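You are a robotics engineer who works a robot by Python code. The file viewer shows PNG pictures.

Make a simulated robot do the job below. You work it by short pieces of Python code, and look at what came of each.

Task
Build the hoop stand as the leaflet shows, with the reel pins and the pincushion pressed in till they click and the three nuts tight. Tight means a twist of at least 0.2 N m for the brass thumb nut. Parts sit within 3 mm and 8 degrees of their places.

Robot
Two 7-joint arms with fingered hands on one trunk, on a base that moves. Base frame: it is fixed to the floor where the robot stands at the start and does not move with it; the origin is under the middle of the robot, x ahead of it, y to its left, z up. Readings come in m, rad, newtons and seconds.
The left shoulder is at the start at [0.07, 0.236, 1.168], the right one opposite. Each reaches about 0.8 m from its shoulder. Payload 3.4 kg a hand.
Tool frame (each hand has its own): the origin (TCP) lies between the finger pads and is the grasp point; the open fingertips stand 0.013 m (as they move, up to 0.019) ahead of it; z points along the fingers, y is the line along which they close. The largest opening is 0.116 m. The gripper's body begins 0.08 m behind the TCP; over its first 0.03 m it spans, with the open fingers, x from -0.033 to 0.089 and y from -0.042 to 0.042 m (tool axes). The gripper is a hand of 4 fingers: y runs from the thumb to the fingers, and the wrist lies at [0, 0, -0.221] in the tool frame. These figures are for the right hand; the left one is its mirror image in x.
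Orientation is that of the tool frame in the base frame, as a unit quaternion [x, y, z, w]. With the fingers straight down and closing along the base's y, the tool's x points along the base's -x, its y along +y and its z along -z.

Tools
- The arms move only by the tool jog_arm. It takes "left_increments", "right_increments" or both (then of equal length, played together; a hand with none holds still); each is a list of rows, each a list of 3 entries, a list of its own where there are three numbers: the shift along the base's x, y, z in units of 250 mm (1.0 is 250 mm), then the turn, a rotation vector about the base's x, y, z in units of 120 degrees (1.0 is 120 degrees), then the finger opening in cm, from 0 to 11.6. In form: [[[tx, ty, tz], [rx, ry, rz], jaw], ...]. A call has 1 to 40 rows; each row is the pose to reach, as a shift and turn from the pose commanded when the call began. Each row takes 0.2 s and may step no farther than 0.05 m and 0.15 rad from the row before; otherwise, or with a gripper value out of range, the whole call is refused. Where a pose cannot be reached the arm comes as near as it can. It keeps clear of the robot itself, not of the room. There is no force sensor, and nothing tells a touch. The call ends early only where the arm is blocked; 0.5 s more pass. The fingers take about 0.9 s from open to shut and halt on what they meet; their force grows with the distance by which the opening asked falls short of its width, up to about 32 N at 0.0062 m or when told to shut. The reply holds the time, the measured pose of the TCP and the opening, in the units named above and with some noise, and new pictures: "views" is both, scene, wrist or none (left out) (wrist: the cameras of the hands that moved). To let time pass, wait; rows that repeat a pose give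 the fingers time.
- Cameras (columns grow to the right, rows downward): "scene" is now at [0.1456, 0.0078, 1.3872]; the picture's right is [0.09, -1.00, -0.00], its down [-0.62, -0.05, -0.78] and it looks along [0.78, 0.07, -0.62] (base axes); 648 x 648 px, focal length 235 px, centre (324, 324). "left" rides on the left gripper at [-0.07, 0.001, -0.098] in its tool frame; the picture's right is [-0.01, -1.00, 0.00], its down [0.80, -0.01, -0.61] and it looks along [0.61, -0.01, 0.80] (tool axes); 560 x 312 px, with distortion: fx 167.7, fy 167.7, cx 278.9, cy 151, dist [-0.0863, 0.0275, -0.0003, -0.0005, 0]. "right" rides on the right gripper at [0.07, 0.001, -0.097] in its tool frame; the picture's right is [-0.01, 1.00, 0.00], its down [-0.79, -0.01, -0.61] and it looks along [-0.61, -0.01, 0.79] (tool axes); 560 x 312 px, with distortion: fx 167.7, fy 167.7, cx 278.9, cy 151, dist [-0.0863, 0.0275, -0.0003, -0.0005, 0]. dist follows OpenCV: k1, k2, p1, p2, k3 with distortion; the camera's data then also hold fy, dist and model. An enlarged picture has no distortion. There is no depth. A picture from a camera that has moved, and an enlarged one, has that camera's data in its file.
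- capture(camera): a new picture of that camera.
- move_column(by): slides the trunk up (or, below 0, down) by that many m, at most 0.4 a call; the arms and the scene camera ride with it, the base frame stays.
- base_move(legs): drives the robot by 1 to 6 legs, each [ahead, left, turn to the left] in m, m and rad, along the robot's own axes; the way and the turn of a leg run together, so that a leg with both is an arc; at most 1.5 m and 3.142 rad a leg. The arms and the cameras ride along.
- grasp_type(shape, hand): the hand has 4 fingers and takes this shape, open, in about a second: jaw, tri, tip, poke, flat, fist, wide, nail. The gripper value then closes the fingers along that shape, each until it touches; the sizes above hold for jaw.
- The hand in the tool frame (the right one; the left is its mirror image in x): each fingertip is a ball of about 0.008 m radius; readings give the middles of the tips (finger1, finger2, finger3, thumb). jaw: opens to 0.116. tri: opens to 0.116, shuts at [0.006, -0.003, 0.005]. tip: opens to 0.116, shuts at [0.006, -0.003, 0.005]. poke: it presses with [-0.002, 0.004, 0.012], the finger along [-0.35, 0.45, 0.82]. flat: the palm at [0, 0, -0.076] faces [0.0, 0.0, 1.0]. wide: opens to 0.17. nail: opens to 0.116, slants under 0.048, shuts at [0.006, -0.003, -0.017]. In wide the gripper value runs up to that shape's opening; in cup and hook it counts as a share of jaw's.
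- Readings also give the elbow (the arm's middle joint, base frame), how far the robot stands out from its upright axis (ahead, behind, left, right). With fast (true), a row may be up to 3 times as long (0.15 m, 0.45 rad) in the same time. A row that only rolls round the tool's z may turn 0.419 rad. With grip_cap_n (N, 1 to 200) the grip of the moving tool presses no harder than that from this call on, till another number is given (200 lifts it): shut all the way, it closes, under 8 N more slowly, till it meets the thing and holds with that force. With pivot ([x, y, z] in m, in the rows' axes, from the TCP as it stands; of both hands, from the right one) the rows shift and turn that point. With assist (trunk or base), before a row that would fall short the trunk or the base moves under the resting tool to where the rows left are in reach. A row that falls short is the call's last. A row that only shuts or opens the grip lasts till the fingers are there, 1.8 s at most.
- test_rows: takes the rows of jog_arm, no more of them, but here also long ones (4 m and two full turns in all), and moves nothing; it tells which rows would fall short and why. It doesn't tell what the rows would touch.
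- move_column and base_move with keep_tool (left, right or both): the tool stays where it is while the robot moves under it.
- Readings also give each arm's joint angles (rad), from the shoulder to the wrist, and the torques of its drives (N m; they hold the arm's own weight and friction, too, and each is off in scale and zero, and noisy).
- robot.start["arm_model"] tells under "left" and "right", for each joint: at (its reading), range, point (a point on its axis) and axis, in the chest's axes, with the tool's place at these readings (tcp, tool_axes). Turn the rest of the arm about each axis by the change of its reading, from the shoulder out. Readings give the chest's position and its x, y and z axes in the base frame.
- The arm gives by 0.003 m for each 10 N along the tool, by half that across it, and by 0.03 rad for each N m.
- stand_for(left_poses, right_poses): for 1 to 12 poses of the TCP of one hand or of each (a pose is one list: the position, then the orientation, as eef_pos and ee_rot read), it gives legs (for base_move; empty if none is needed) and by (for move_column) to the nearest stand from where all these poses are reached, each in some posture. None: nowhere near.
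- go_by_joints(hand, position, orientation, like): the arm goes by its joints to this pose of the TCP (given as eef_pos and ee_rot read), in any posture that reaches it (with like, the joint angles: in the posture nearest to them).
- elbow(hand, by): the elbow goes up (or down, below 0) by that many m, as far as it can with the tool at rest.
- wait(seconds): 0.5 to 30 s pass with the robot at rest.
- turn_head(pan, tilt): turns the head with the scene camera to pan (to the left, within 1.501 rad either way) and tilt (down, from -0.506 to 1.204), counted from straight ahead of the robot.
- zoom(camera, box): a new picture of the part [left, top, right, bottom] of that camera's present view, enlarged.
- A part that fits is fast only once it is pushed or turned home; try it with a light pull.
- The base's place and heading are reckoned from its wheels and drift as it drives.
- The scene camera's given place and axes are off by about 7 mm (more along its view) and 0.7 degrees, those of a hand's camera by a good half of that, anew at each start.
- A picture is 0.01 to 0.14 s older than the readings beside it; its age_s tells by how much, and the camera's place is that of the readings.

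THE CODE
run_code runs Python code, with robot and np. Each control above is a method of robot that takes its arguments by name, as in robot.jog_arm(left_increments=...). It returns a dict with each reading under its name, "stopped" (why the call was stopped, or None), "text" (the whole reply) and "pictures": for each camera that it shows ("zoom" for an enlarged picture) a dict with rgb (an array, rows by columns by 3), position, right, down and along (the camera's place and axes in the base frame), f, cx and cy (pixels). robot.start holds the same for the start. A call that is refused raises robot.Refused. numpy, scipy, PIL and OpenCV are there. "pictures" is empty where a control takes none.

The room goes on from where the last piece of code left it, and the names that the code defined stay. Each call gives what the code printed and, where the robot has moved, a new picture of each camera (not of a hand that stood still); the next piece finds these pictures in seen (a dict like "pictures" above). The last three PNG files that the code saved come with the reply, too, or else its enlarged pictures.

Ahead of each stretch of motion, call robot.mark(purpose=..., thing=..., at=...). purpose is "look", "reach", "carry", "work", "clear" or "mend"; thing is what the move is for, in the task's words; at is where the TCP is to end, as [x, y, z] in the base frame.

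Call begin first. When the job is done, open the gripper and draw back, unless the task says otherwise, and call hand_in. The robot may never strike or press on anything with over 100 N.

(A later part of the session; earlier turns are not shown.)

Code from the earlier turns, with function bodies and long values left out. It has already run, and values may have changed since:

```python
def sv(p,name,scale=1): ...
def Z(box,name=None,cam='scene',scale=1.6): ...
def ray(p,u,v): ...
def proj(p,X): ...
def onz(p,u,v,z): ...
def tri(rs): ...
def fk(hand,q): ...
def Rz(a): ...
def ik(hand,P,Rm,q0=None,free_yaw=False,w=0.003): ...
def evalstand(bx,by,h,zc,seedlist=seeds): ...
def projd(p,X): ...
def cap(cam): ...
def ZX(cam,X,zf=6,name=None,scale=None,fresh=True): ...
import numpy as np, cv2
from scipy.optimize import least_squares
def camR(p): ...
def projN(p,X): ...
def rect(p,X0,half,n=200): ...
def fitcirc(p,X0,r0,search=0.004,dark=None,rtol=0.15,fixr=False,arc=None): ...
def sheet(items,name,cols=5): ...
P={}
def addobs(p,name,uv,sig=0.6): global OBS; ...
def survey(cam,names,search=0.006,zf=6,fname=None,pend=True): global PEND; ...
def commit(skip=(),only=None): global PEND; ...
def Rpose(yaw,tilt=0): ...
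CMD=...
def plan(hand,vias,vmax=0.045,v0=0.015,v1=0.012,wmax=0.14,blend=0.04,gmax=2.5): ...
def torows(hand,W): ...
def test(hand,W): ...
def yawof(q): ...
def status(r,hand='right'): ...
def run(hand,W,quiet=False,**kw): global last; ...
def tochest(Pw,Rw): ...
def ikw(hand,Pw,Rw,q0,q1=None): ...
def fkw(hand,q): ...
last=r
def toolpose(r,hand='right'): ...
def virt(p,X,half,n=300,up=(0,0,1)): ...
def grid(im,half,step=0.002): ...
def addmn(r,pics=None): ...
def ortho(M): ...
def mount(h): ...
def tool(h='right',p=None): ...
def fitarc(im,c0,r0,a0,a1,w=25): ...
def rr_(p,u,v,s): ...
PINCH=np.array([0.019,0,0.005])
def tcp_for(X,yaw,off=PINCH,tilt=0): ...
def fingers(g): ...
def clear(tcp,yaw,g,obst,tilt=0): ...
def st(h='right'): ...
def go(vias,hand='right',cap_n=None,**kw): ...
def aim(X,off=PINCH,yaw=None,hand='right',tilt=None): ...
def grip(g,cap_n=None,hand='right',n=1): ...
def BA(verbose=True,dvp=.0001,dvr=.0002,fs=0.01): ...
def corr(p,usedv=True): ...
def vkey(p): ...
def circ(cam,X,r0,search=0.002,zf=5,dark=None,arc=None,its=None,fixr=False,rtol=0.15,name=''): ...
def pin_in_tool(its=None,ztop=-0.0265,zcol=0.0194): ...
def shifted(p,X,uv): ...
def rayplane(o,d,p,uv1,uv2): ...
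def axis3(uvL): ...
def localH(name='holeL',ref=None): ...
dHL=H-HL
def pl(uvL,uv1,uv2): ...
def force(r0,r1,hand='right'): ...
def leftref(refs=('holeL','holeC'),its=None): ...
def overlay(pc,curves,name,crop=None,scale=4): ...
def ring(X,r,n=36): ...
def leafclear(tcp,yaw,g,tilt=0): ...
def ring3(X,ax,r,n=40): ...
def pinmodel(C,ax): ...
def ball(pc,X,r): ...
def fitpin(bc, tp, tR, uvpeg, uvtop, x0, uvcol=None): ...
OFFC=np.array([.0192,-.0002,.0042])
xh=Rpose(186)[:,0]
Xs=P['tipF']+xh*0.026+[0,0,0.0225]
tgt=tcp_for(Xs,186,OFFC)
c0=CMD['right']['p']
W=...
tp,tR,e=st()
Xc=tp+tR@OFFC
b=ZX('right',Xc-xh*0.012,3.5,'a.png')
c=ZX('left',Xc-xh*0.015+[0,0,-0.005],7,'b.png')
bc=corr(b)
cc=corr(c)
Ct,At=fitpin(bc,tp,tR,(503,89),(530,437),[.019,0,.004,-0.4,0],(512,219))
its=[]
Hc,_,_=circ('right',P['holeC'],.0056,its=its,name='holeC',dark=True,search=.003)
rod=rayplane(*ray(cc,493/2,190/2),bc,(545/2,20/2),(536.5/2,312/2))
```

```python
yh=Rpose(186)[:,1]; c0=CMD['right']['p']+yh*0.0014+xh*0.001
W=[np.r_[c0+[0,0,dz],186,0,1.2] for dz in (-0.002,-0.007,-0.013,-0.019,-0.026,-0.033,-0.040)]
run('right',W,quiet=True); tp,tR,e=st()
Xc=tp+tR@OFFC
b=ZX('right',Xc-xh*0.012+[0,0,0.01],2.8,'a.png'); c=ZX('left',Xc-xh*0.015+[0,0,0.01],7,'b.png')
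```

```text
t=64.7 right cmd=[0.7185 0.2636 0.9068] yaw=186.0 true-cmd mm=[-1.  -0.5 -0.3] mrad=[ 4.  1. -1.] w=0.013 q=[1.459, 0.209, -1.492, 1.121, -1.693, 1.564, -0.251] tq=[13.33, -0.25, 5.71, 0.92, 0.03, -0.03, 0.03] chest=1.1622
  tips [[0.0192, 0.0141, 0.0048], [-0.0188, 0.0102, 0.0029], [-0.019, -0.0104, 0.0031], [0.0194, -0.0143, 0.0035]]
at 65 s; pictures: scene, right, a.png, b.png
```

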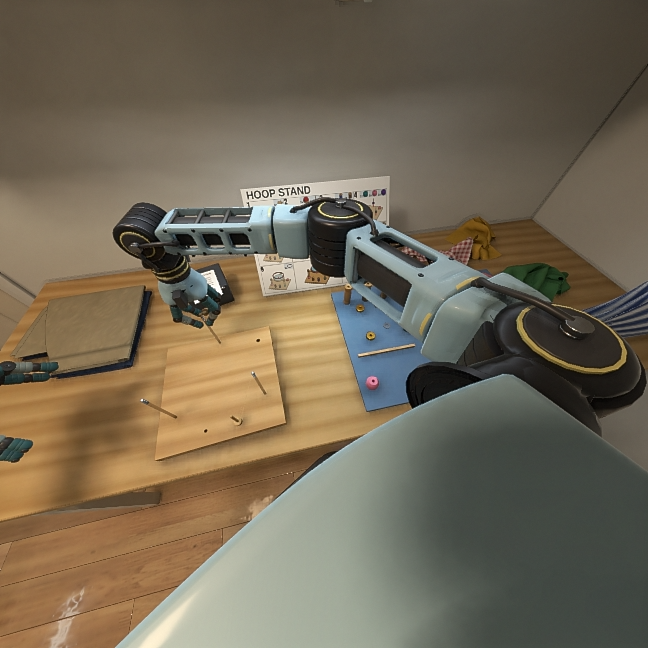

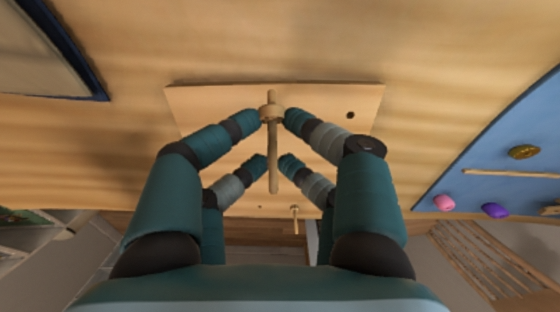

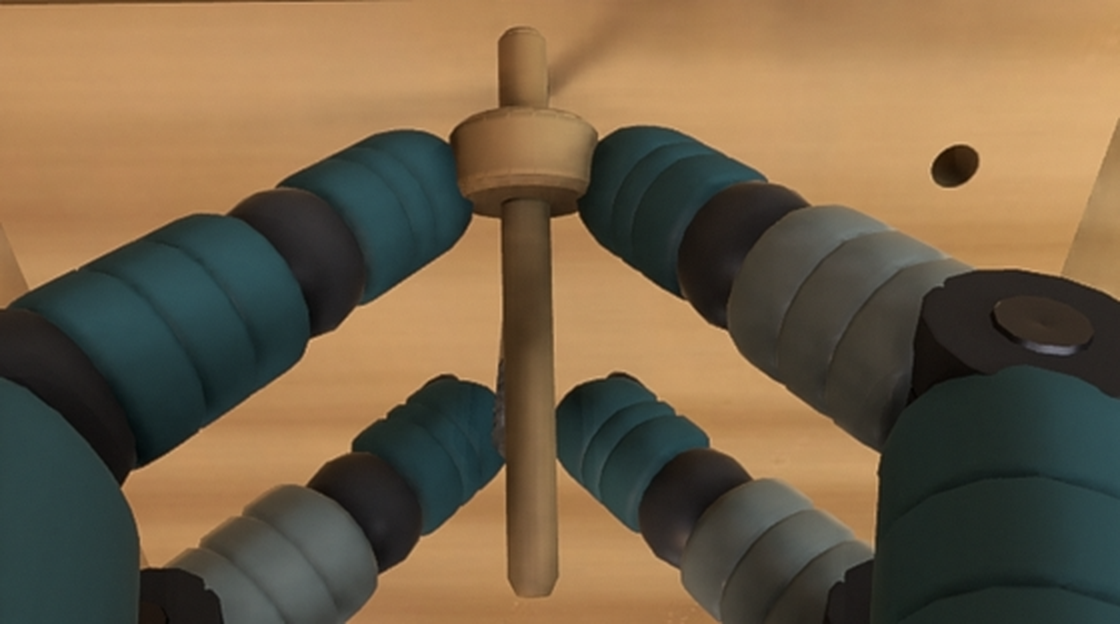

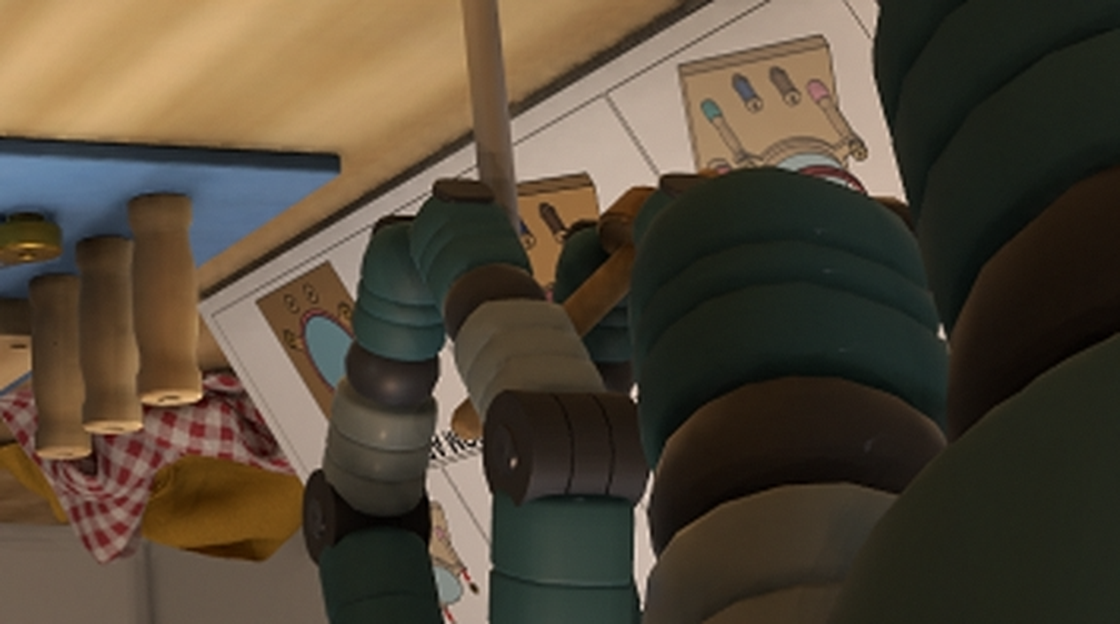

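```python
bc=corr(b); cc=corr(c)
def fitpin2(bc,tp,tR,obs,x0,extra=None):
    def axv(a,b): return np.array([-np.cos(a)*np.cos(b),np.sin(b),-np.sin(a)*np.cos(b)])
    def f(v):
        C=v[:3]; A=axv(v[3],v[4]); out=[(v[2]-.004)/.005,(v[0]-.019)/.005]
        for pc,s,uv,sg in obs: out+=list((projN(pc,tp+tR@(C+A*s))-np.array(uv)/2)/sg)
        return out
    s=least_squares(f,x0); v=s.x; print('C',(v[:3]*1000).round(1),'elev,side',np.degrees(v[3:]).round(1),'res',np.round(s.fun,1)); return v[:3],axv(v[3],v[4])
Ct,At=fitpin2(bc,tp,tR,[(bc,-.0172,(522,29),1),(bc,.050,(533,596),1),(bc,.0043,(526,194),1),(cc,.050,(458,428),3)],[.019,0,.004,0.7,0])
bl=[tp+tR@np.array([.019,sy*.015,.004]) for sy in (1,-1)]
overlay(bc,pinmodel(tp+tR@Ct,tR@At)+[ball(bc,X,.008) for X in bl],'a.png',crop=110,scale=5)
overlay(cc,pinmodel(tp+tR@Ct,tR@At)+[ball(cc,X,.008) for X in bl]+[ring(P['tipF'],.002,8)],'b.png',crop=110,scale=5)
d=np.array([.019,0,.004])-Ct; print('pinch along axis',d@At*1000,'across',np.cross(d,At)[1]*1000)
s3=ZX('scene',Xc,12,'c.png')
```

```text
C [22.1  0.1  5.3] elev,side [42.5  0.7] res [ 0.3  0.6  0.1 -1.3  0.2 -1.5 -0.2  3.2  2.5  0.6]
pinch along axis 3.204753138787697 across -1.149349673580605
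at 65 s; pictures: a.png, b.png, c.png
```

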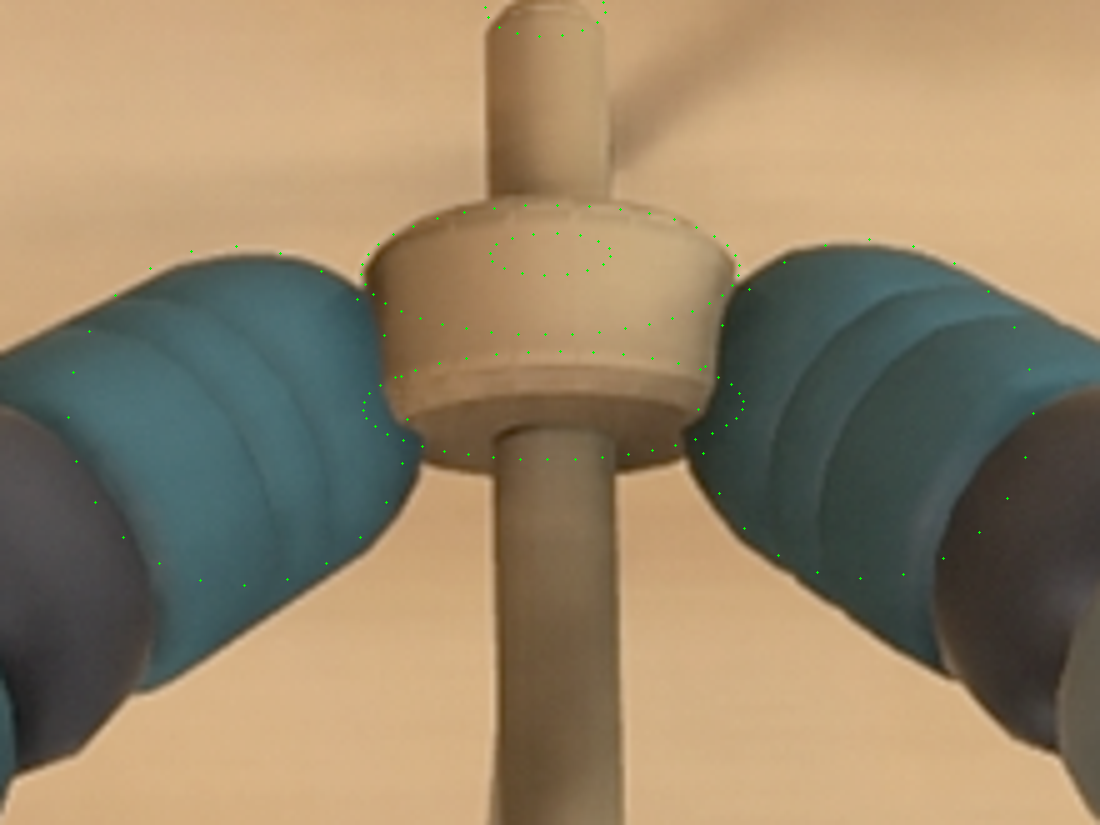

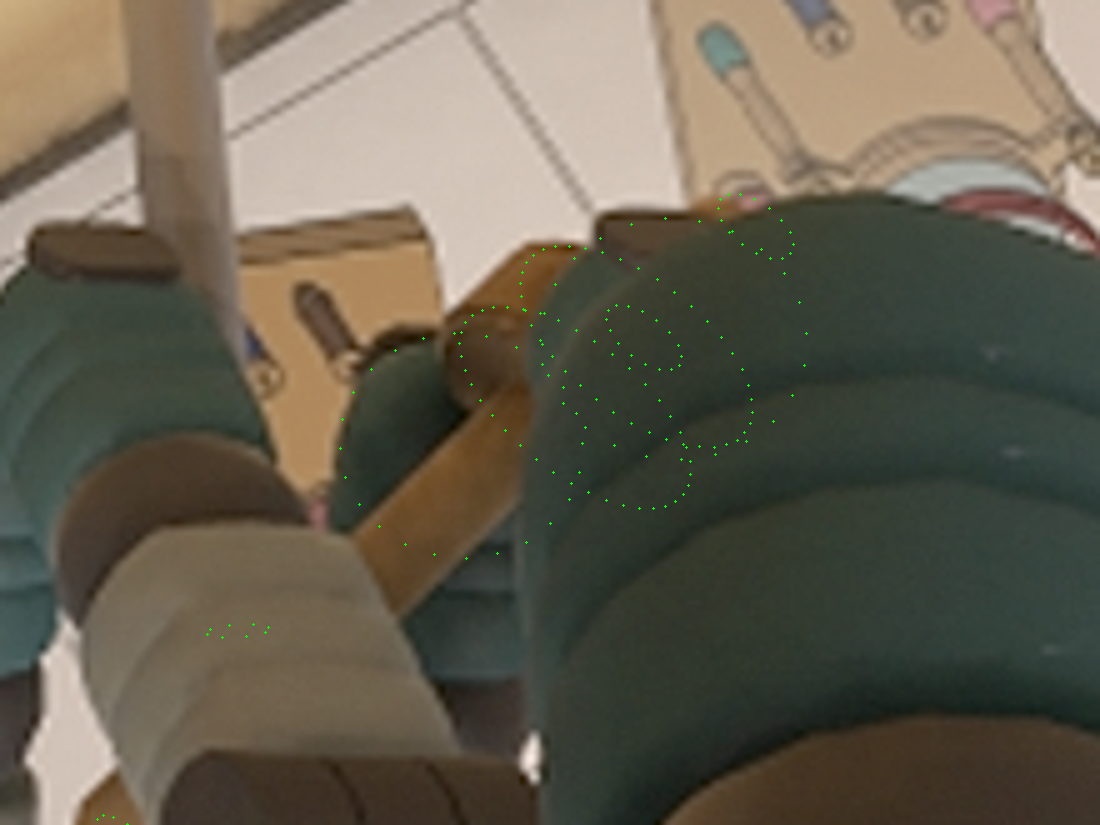

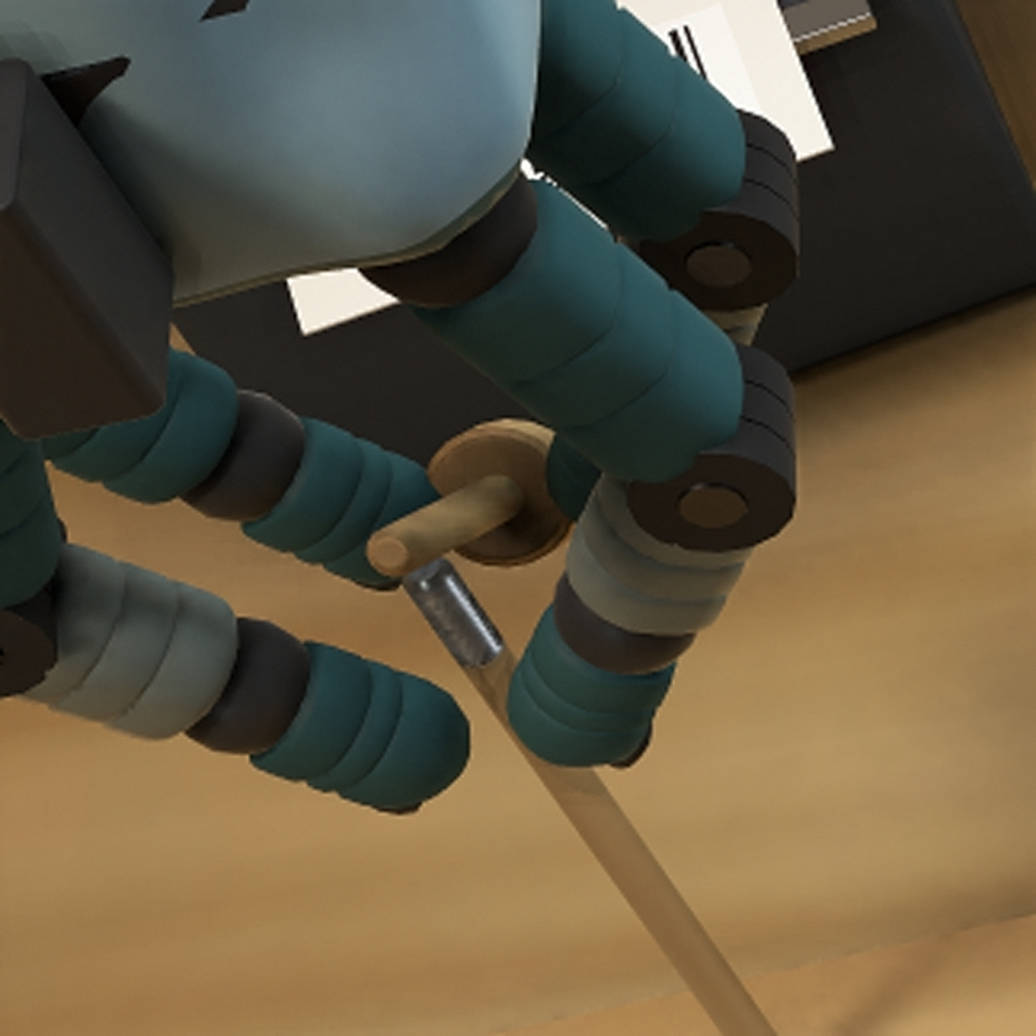

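```python
PEG=Ct-0.0172*At; tl=-47.5; yw=172
print(Rpose(yw,tl)@At)
tgt=tcp_for(P['holeL']+[0,0,0.008],yw,PEG,tl)
robot.mark(purpose='carry',thing='reel pin',at=[float(x) for x in tgt])
c0=CMD['right']['p']
W=plan('right',[dict(p=c0+[0,0,0.055],blend=0.015),dict(p=[0.59,0.258,0.935],yaw=176,tilt=-25,blend=0.06),dict(p=tgt+[0.004,-0.001,0.03],yaw=yw,tilt=tl,blend=0.02),dict(p=tgt)],v0=0.012,v1=0.008,wmax=0.145)
OB={'rodL':(.5285,.3455,.003,.92),'rodR':(.55,.147,.003,.92),'rodF':(.7106,.2644,.003,.92),'pinR':(.4955,.2063,.003,.855)}
for w in W:
    cam=w[:3]+Rpose(w[3],w[4])@np.array([.075,0,-.097]); print(w.round(3),clear(w[:3],w[3],.014,OB,w[4]),cam.round(3))
test('right',W)
```

```text
[-0.0021 -0.0121  0.9999]
[  0.718   0.264   0.924 186.      0.      1.2  ] {'rodL': 164.6, 'rodR': 163.0, 'rodF': 5.5, 'pinR': 207.1} [0.793 0.271 1.021]
[  0.718   0.264   0.95  185.987  -0.034   1.2  ] {'rodL': 170.9, 'rodR': 169.2, 'rodF': 19.8, 'pinR': 216.1} [0.793 0.271 1.047]
[  0.688   0.262   0.955 183.633  -5.917   1.2  ] {'rodL': 147.0, 'rodR': 146.6, 'rodF': 21.9, 'pinR': 191.9} [0.773 0.268 1.044]
[  0.649   0.261   0.947 180.595 -13.513   1.2  ] {'rodL': 113.7, 'rodR': 117.0, 'rodF': 37.5, 'pinR': 155.7} [0.745 0.262 1.024]
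[  0.61    0.26    0.937 177.792 -21.199   1.2  ] {'rodL': 83.6, 'rodR': 94.0, 'rodF': 70.2, 'pinR': 121.3} [0.715 0.256 1.   ]
[  0.571   0.262   0.922 175.52  -29.057   1.2  ] {'rodL': 58.0, 'rodR': 78.4, 'rodF': 91.8, 'pinR': 89.3} [0.683 0.254 0.971]
[  0.535   0.267   0.905 173.969 -36.424   1.2  ] {'rodL': 37.6, 'rodR': 66.0, 'rodF': 105.8, 'pinR': 63.6} [0.652 0.255 0.938]
[  0.506   0.272   0.889 172.908 -42.391   1.2  ] {'rodL': 24.3, 'rodR': 67.5, 'rodF': 124.5, 'pinR': 43.7} [0.626 0.257 0.91 ]
[  0.485   0.276   0.874 172.161 -46.592   1.2  ] {'rodL': 23.0, 'rodR': 74.6, 'rodF': 141.5, 'pinR': 31.3} [0.606 0.259 0.886]
[  0.479   0.277   0.856 172.    -47.5     1.2  ] {'rodL': 21.7, 'rodR': 77.6, 'rodF': 147.3, 'pinR': 22.0} [0.6   0.26  0.867]
[  0.477   0.277   0.845 172.    -47.5     1.2  ] {'rodL': 21.5, 'rodR': 78.4, 'rodF': 148.9, 'pinR': 18.5} [0.598 0.26  0.855]
every row is in reach
right fingertips at the last pose, as now bent (base frame): [[0.484, 0.262, 0.828], [0.461, 0.27, 0.857], [0.464, 0.29, 0.857], [0.489, 0.29, 0.828]]
at 65 s; pictures: scene
```

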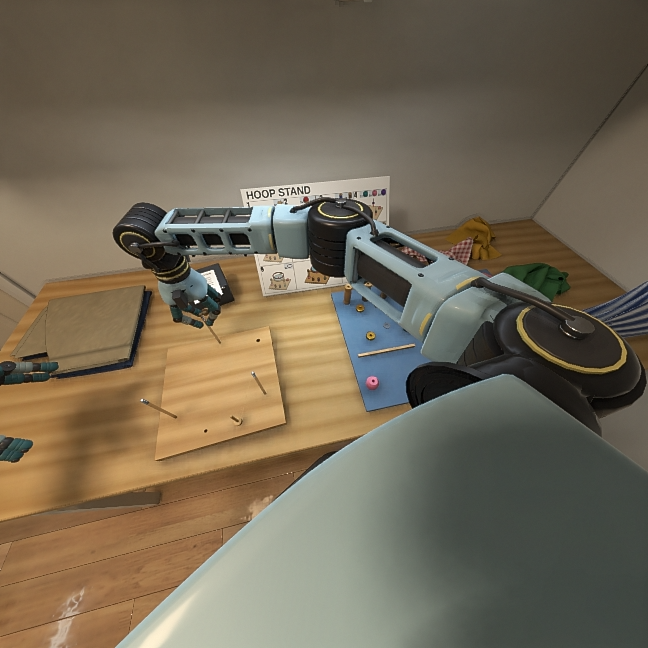

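```python
run('right',W,quiet=True); tp,tR,e=st()
Xp=tp+tR@PEG
b=ZX('right',Xp+[0,0,0.018],3,'a.png'); c=ZX('left',Xp+[0,0,0.015],7,'b.png')
```

```text
t=67.5 right cmd=[0.4771 0.2774 0.845 ] yaw=172.0 true-cmd mm=[ 0.5  0.5 -0. ] mrad=[-3. -3. -1.] w=0.0127 q=[1.03, 0.192, -1.349, 1.292, -1.285, 1.433, 0.058] tq=[10.85, -2.19, 5.56, 3.09, 0.49, -0.12, 0.03] chest=1.1622
  tips [[0.0188, 0.0145, 0.0044], [-0.0188, 0.0102, 0.0029], [-0.0195, -0.0097, 0.0032], [0.0194, -0.0143, 0.0035]]
at 67 s; pictures: scene, right, a.png, b.png
```

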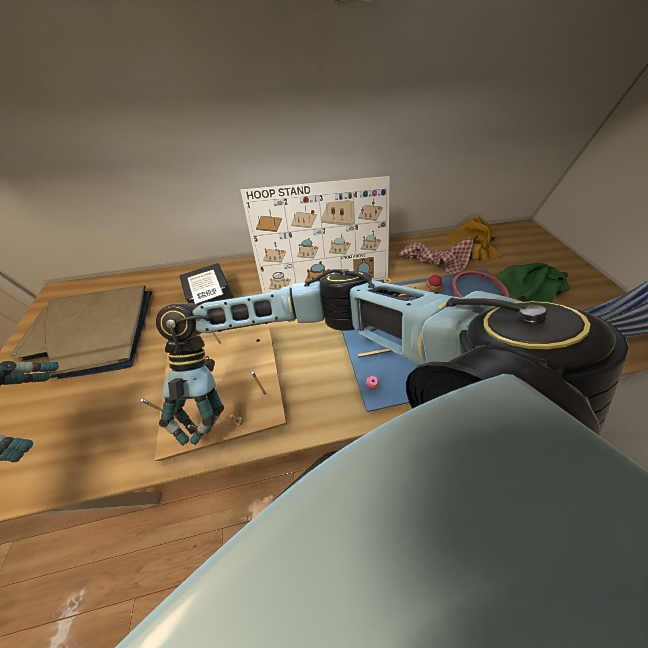

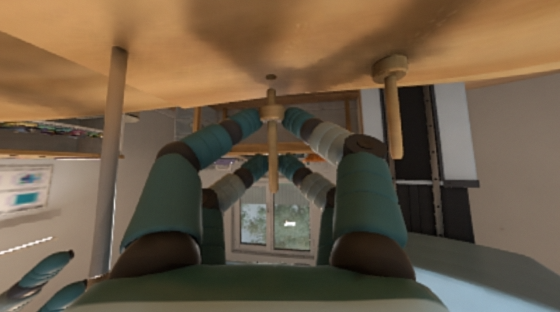

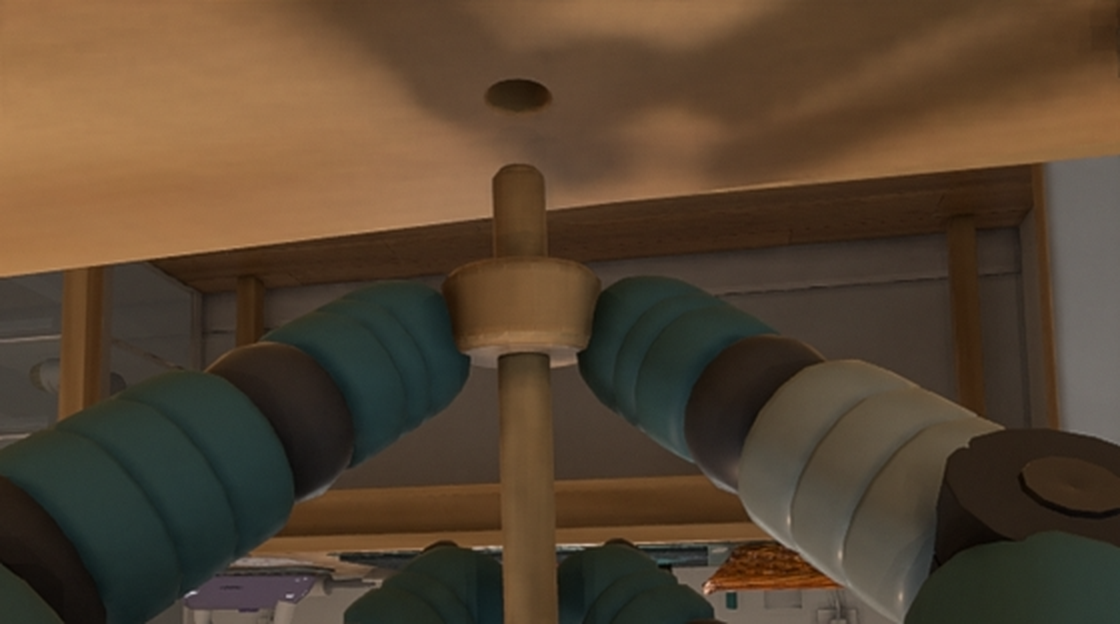

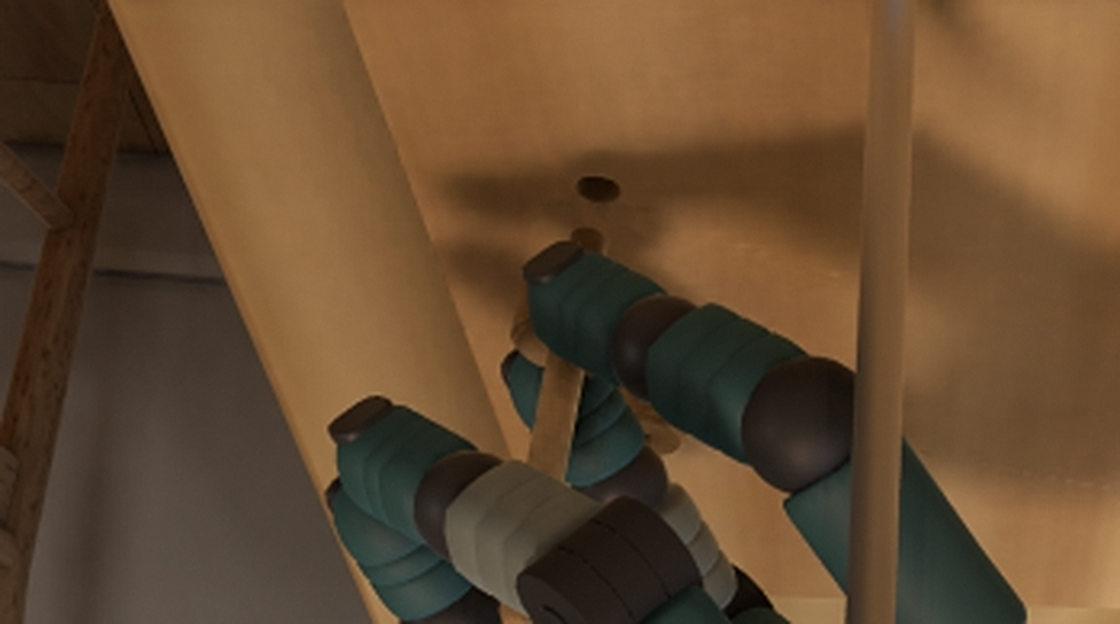

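```python
bc=corr(b); cc=corr(c)
Hh,eh=tri([ray(bc,518.5/2,95/2),ray(cc,599/2,189/2)]); print(Hh,eh)
Hr=onz(bc,518.5/2,95/2,Hh[2]); cs=shifted(cc,Hr,(599/2,189/2))
tip,et=tri([ray(bc,519/2,166/2),ray(cs,588/2,234/2)]); print('tip-hole',(tip-Hr)*1000,et)
A1=rayplane(*ray(cs,565.5/2,375/2),bc,(519/2,166/2),(531/2,620/2)); A2=rayplane(*ray(cs,547/2,465/2),bc,(519/2,166/2),(531/2,620/2))
ax=(A2-tip)/np.linalg.norm(A2-tip); print(ax,(A1-tip)/np.linalg.norm(A1-tip),np.degrees(np.arccos(ax[2])))
print('tip in tool',tR.T@(tip-tp)*1000, 'axis',tR.T@ax)
```

```text
[0.4875 0.2761 0.7993] [0.0009331423150414786, 0.0009331423150415121]
tip-hole [-1.0371  0.0928  8.1334] [0.000225343846251149, 0.00022534384625105686]
[-0.083   0.0006  0.9965] [-0.0695 -0.0002  0.9976] 4.7635280088795655
tip in tool [34.8778 -0.1683 17.5543] axis [-0.7885  0.0134 -0.6149]
at 67 s; pictures: none, as the robot has not moved
```

```python
PEG=tR.T@(tip-tp)
robot.mark(purpose='work',thing='reel pin',at=[0.477,0.277,0.83])
def relmove(off,dX,yaw=None,tilt=None,hand='right'):
    c=CMD[hand]; yaw=c['yaw'] if yaw is None else yaw; tilt=c['tilt'] if tilt is None else tilt
    return c['p']+Rpose(c['yaw'],c['tilt'])@off+np.array(dX)-Rpose(yaw,tilt)@off
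tp,tR,e=go([dict(p=relmove(PEG,[0.0009,0,-0.0065],tilt=-52),tilt=-52)],v0=0.004,v1=0.004)
Xp=tp+tR@PEG
b=ZX('right',Xp+[0,0,0.012],4,'a.png'); c=ZX('left',Xp+[0,0,0.01],9,'b.png')
```

```text
t=68.3 right cmd=[0.4809 0.277  0.8392] yaw=172.0 true-cmd mm=[-1.4  0.2  0. ] mrad=[-3. -2.  0.] w=0.0127 q=[0.998, 0.176, -1.326, 1.206, -1.234, 1.461, -0.023] tq=[11.04, -2.44, 5.33, 2.61, 0.66, 0.05, -0.02] chest=1.1622
  tips [[0.0188, 0.0145, 0.0044], [-0.0188, 0.0102, 0.0029], [-0.0195, -0.0097, 0.0032], [0.0194, -0.0143, 0.0035]]
at 68 s; pictures: scene, right, a.png, b.png
```

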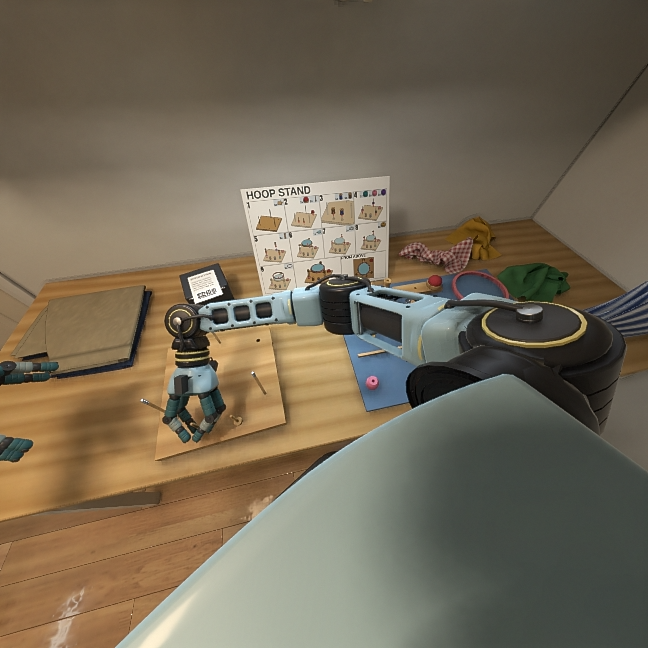

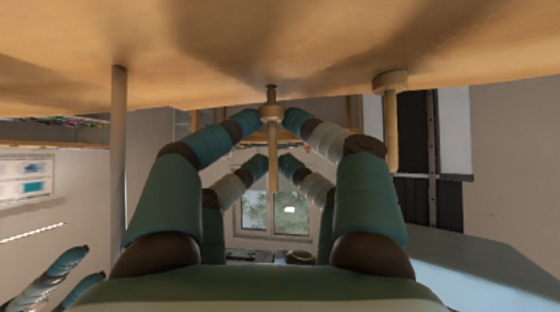

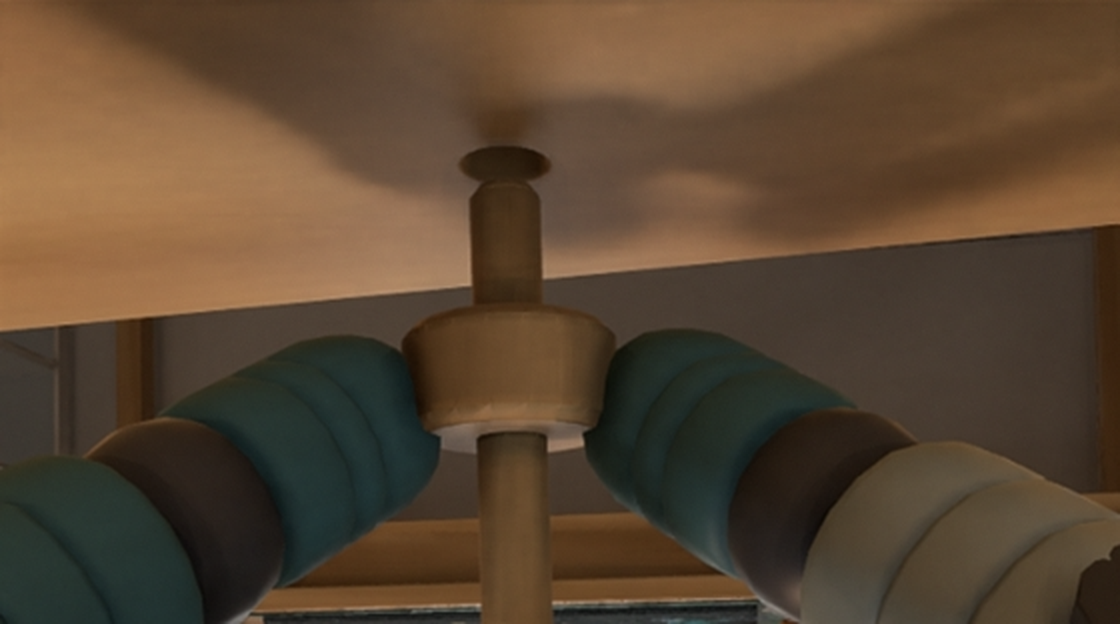

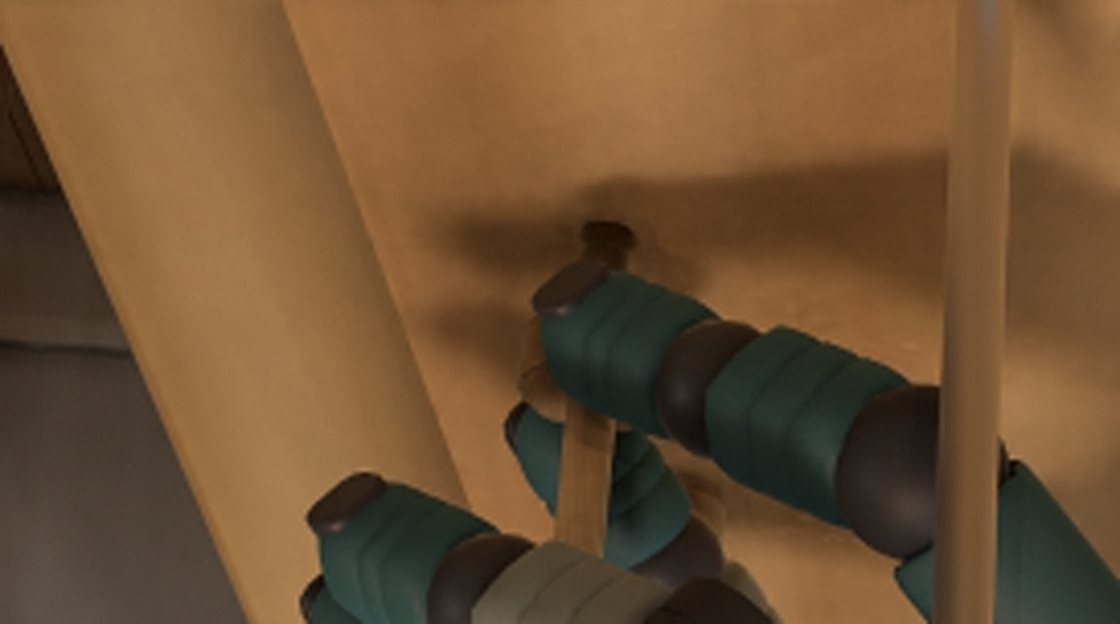

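```python
r0=last; c0=CMD['right']['p']
W=[np.r_[c0+[0.0003,0,dz],172,-52,1.2] for dz in (-0.002,-0.0045,-0.007,-0.009)]
run('right',W,quiet=True); tp,tR,e=st(); print(force(r0,last))
b=ZX('right',Hr+[0,0,0.012],4,'a.png'); c=ZX('left',Hr+[0,0,0.01],9,'b.png')
```

```text
t=69.7 right cmd=[0.4812 0.277  0.8302] yaw=172.0 true-cmd mm=[0.8 1.3 2.1] mrad=[-4. -4.  0.] w=0.0128 q=[0.991, 0.168, -1.332, 1.18, -1.237, 1.457, -0.045] tq=[10.03, -1.3, 4.02, 2.73, 0.12, -0.1, -0.03] chest=1.1615
  tips [[0.0188, 0.0145, 0.0044], [-0.0188, 0.0102, 0.0029], [-0.0195, -0.0097, 0.0032], [0.0184, -0.0142, 0.0032]]
[-0.6  0.4 -3.6]
at 70 s; pictures: scene, right, a.png, b.png
```

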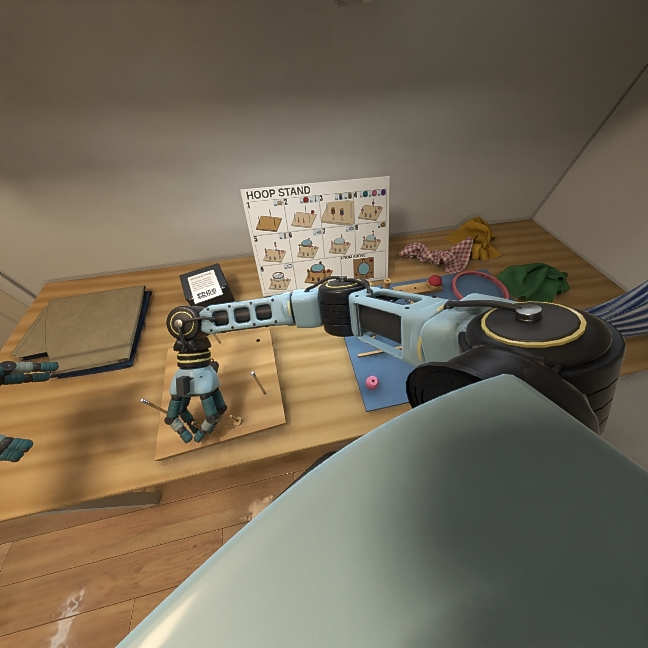

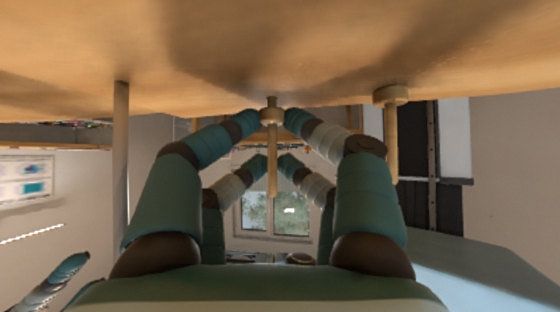

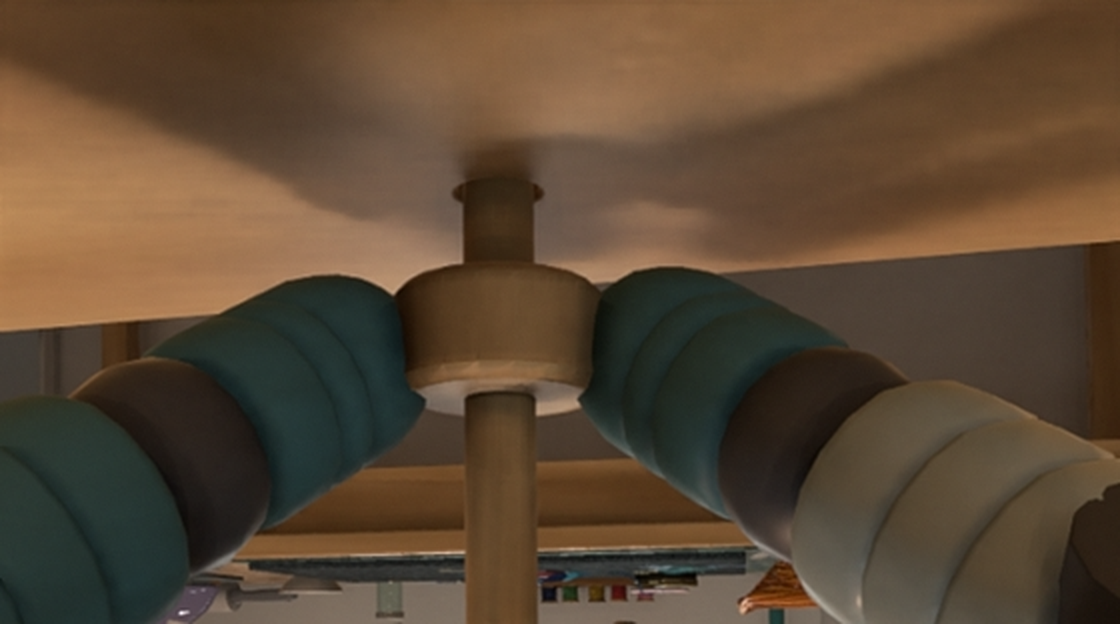

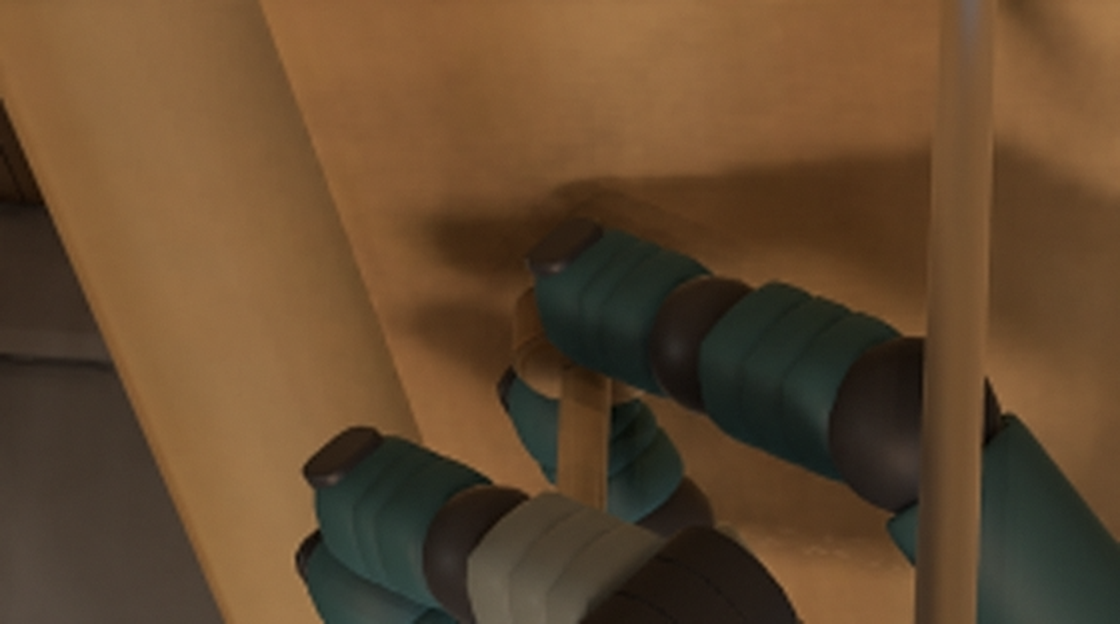

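```python
c0=CMD['right']; pin0=c0['p']+Rpose(172,-52)@PINCH
tp,tR,e=grip(2.2)
Xn=np.array([*(Hr[:2]-[0.0,0.0008]),0.829])
W=[]
for s in np.linspace(0,1,8)[1:]:
    X=pin0+(Xn-pin0)*min(1,s*1.6); yw=172+14*s; tl=-52*(1-s); W.append(np.r_[tcp_for(X,yw,PINCH,tl),yw,tl,2.2 if s<0.7 else 1.4])
run('right',W,quiet=True); tp,tR,e=st()
b=ZX('right',tp+tR@np.array([.019,0,-.005]),2.5,'a.png'); c=ZX('left',Hr+[0,0,0.025],6,'b.png')
```

```text
t=70.9 right cmd=[0.4812 0.277  0.8302] yaw=172.0 true-cmd mm=[ 0.8 -0.9  1.7] mrad=[-4. -3. -0.] w=0.0224 q=[0.988, 0.169, -1.332, 1.182, -1.239, 1.457, -0.045] tq=[11.46, -2.64, 5.38, 2.97, 0.62, 0.02, 0.04] chest=1.1615
  tips [[0.0195, 0.0195, 0.0058], [-0.0186, 0.019, 0.0045], [-0.0192, -0.0183, 0.0048], [0.0176, -0.018, 0.004]]
t=72.9 right cmd=[0.4703 0.2735 0.834 ] yaw=186.0 true-cmd mm=[ 0.3 -1.  -0.5] mrad=[0. 1. 1.] w=0.0123 q=[1.325, 0.024, -1.677, 1.639, -1.827, 1.475, 0.482] tq=[10.62, -2.08, 6.17, 1.49, -0.06, 0.06, 0.06] chest=1.1615
  tips [[0.019, 0.0152, 0.0047], [-0.0183, 0.016, 0.0049], [-0.0193, -0.0153, 0.0055], [0.0174, -0.0149, 0.0044]]
at 73 s; pictures: scene, right, a.png, b.png
```

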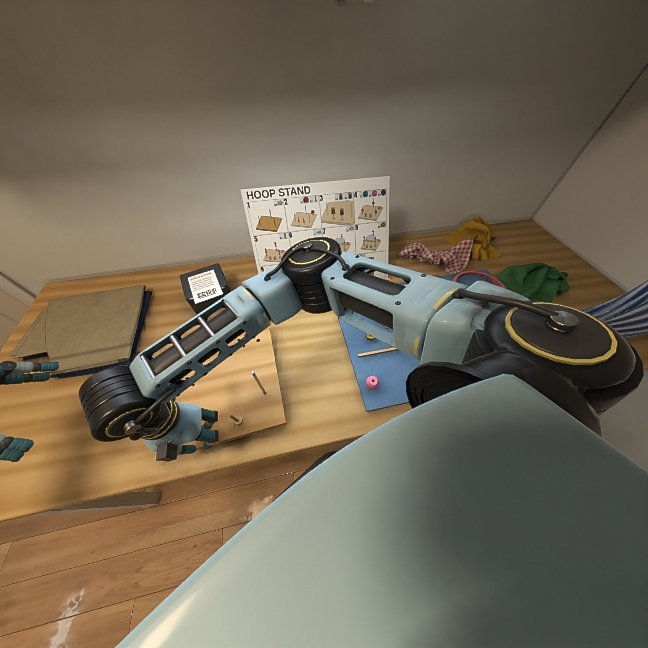

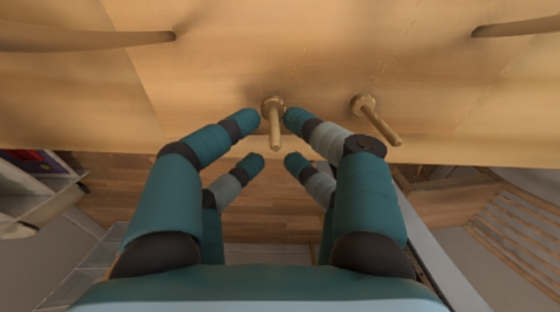

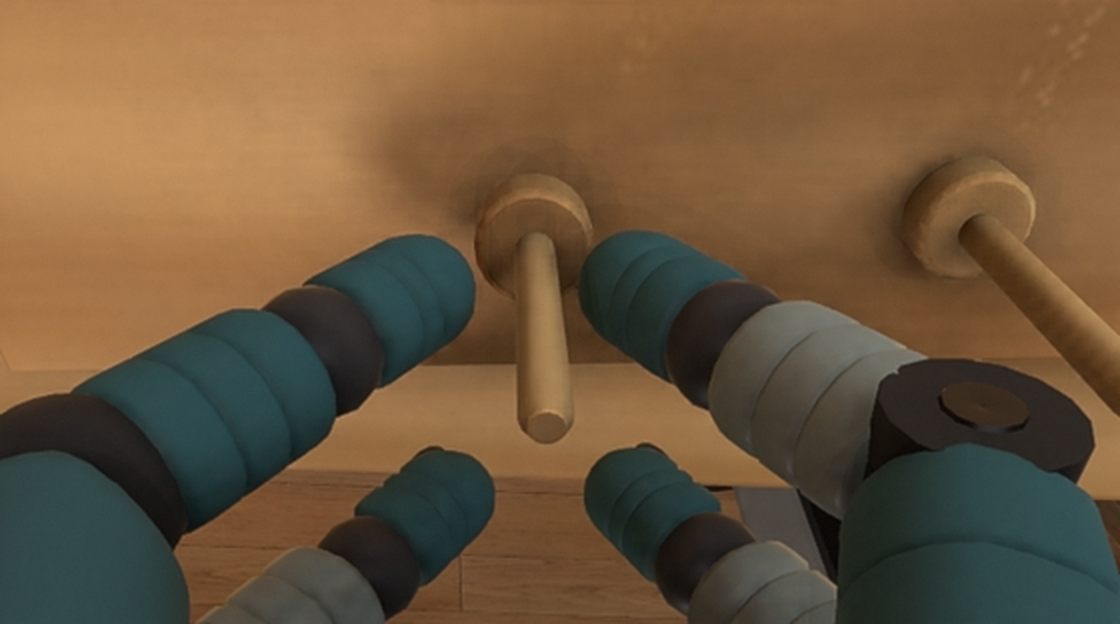

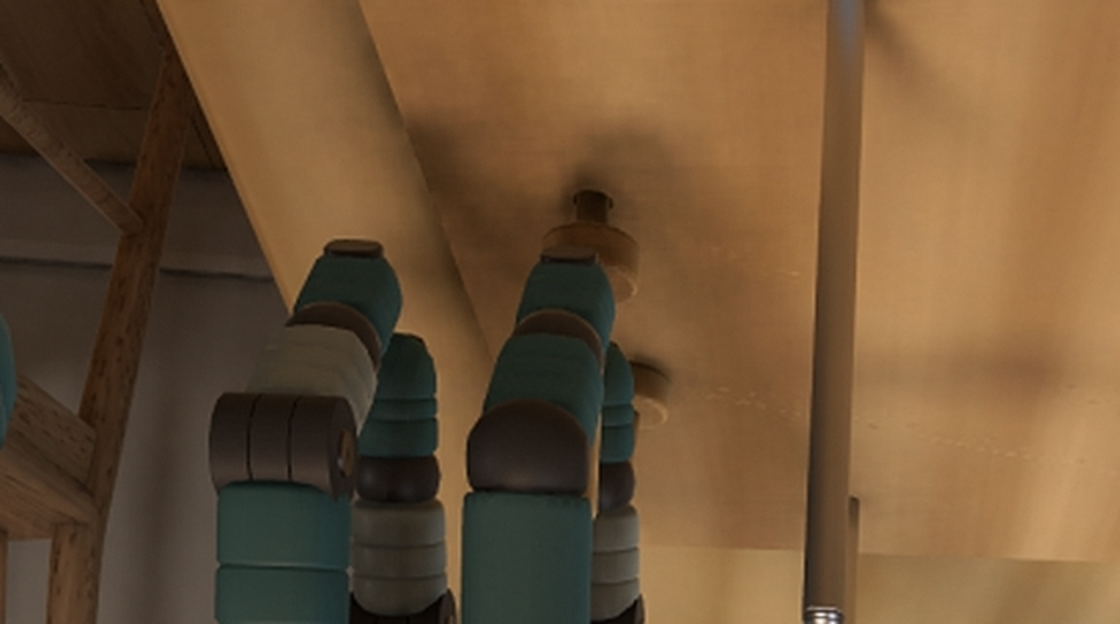

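```python
bc=corr(b); cc=corr(c)
o,d=ray(cc,590/2,221/2); 
Hl=onz(cc,593/2,200/2,.7999); X=o+d*(Hl[1]+.0085-o[1])/d[1]; print('gap',X[2]-.7999)
for z_ in (.8635,): print('top',(tR.T@(onz(bc,546/2,427/2,z_)-tp)*1000).round(1),'base',(tR.T@(onz(bc,535/2,246/2,z_-.046)-tp)*1000).round(1))
CR=onz(bc,978/2,232/2,.8084); print('pinR base',CR,'hole L from it',(tR.T@(CR-dHL-tp)*1000).round(1))
```

```text
gap 0.009592277660671944
top [ 20.9   2.8 -30. ] base [20.4  0.8 16. ]
pinR base [0.496  0.2043 0.8084] hole L from it [18.1  0.5 25.1]
at 73 s; pictures: none, as the robot has not moved
```

```python
c0=CMD['right']['p']+xh*0.0007+yh*0.0005
W=[np.r_[c0,186,0,1.4],np.r_[c0,186,0,0]]
run('right',W,quiet=True,grip_cap_n=4); r0=last
W=[np.r_[c0[0],c0[1],z_,186,0,0] for z_ in (.830,.825,.820,.815,.8105)]
run('right',W,quiet=True,grip_cap_n=8); tp,tR,e=st(); print(force(r0,last))
b=ZX('right',tp+tR@np.array([.019,0,-.005]),2.5,'a.png'); fL=leftref(('holeC',)); c=ZX('left',P['holeL']+[0,0,0.005],9)
overlay(fL(c),[ring(P['holeL'],.009),ring(P['holeR'],.009)],'b.png',crop=110,scale=5)
```

```text
t=75.6 right cmd=[0.4711 0.2731 0.8105] yaw=186.0 true-cmd mm=[-0.7  0.9 10.5] mrad=[ 8. -8.  3.] w=0.0001 q=[1.304, 0.017, -1.703, 1.614, -1.859, 1.447, 0.473] tq=[3.43, 0.05, -2.45, -0.67, 0.59, 0.06, 0.12] chest=1.161
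  tips [[0.0186, 0.0083, 0.0044], [-0.0192, 0.006, 0.0039], [-0.0189, -0.0063, 0.0039], [0.0182, -0.0073, 0.0042]]
[ -1.2  -1.2 -26.1]
holeC [-0.    0.12 -0.27] [0.08 0.92]
at 76 s; pictures: scene, right, a.png, b.png
```

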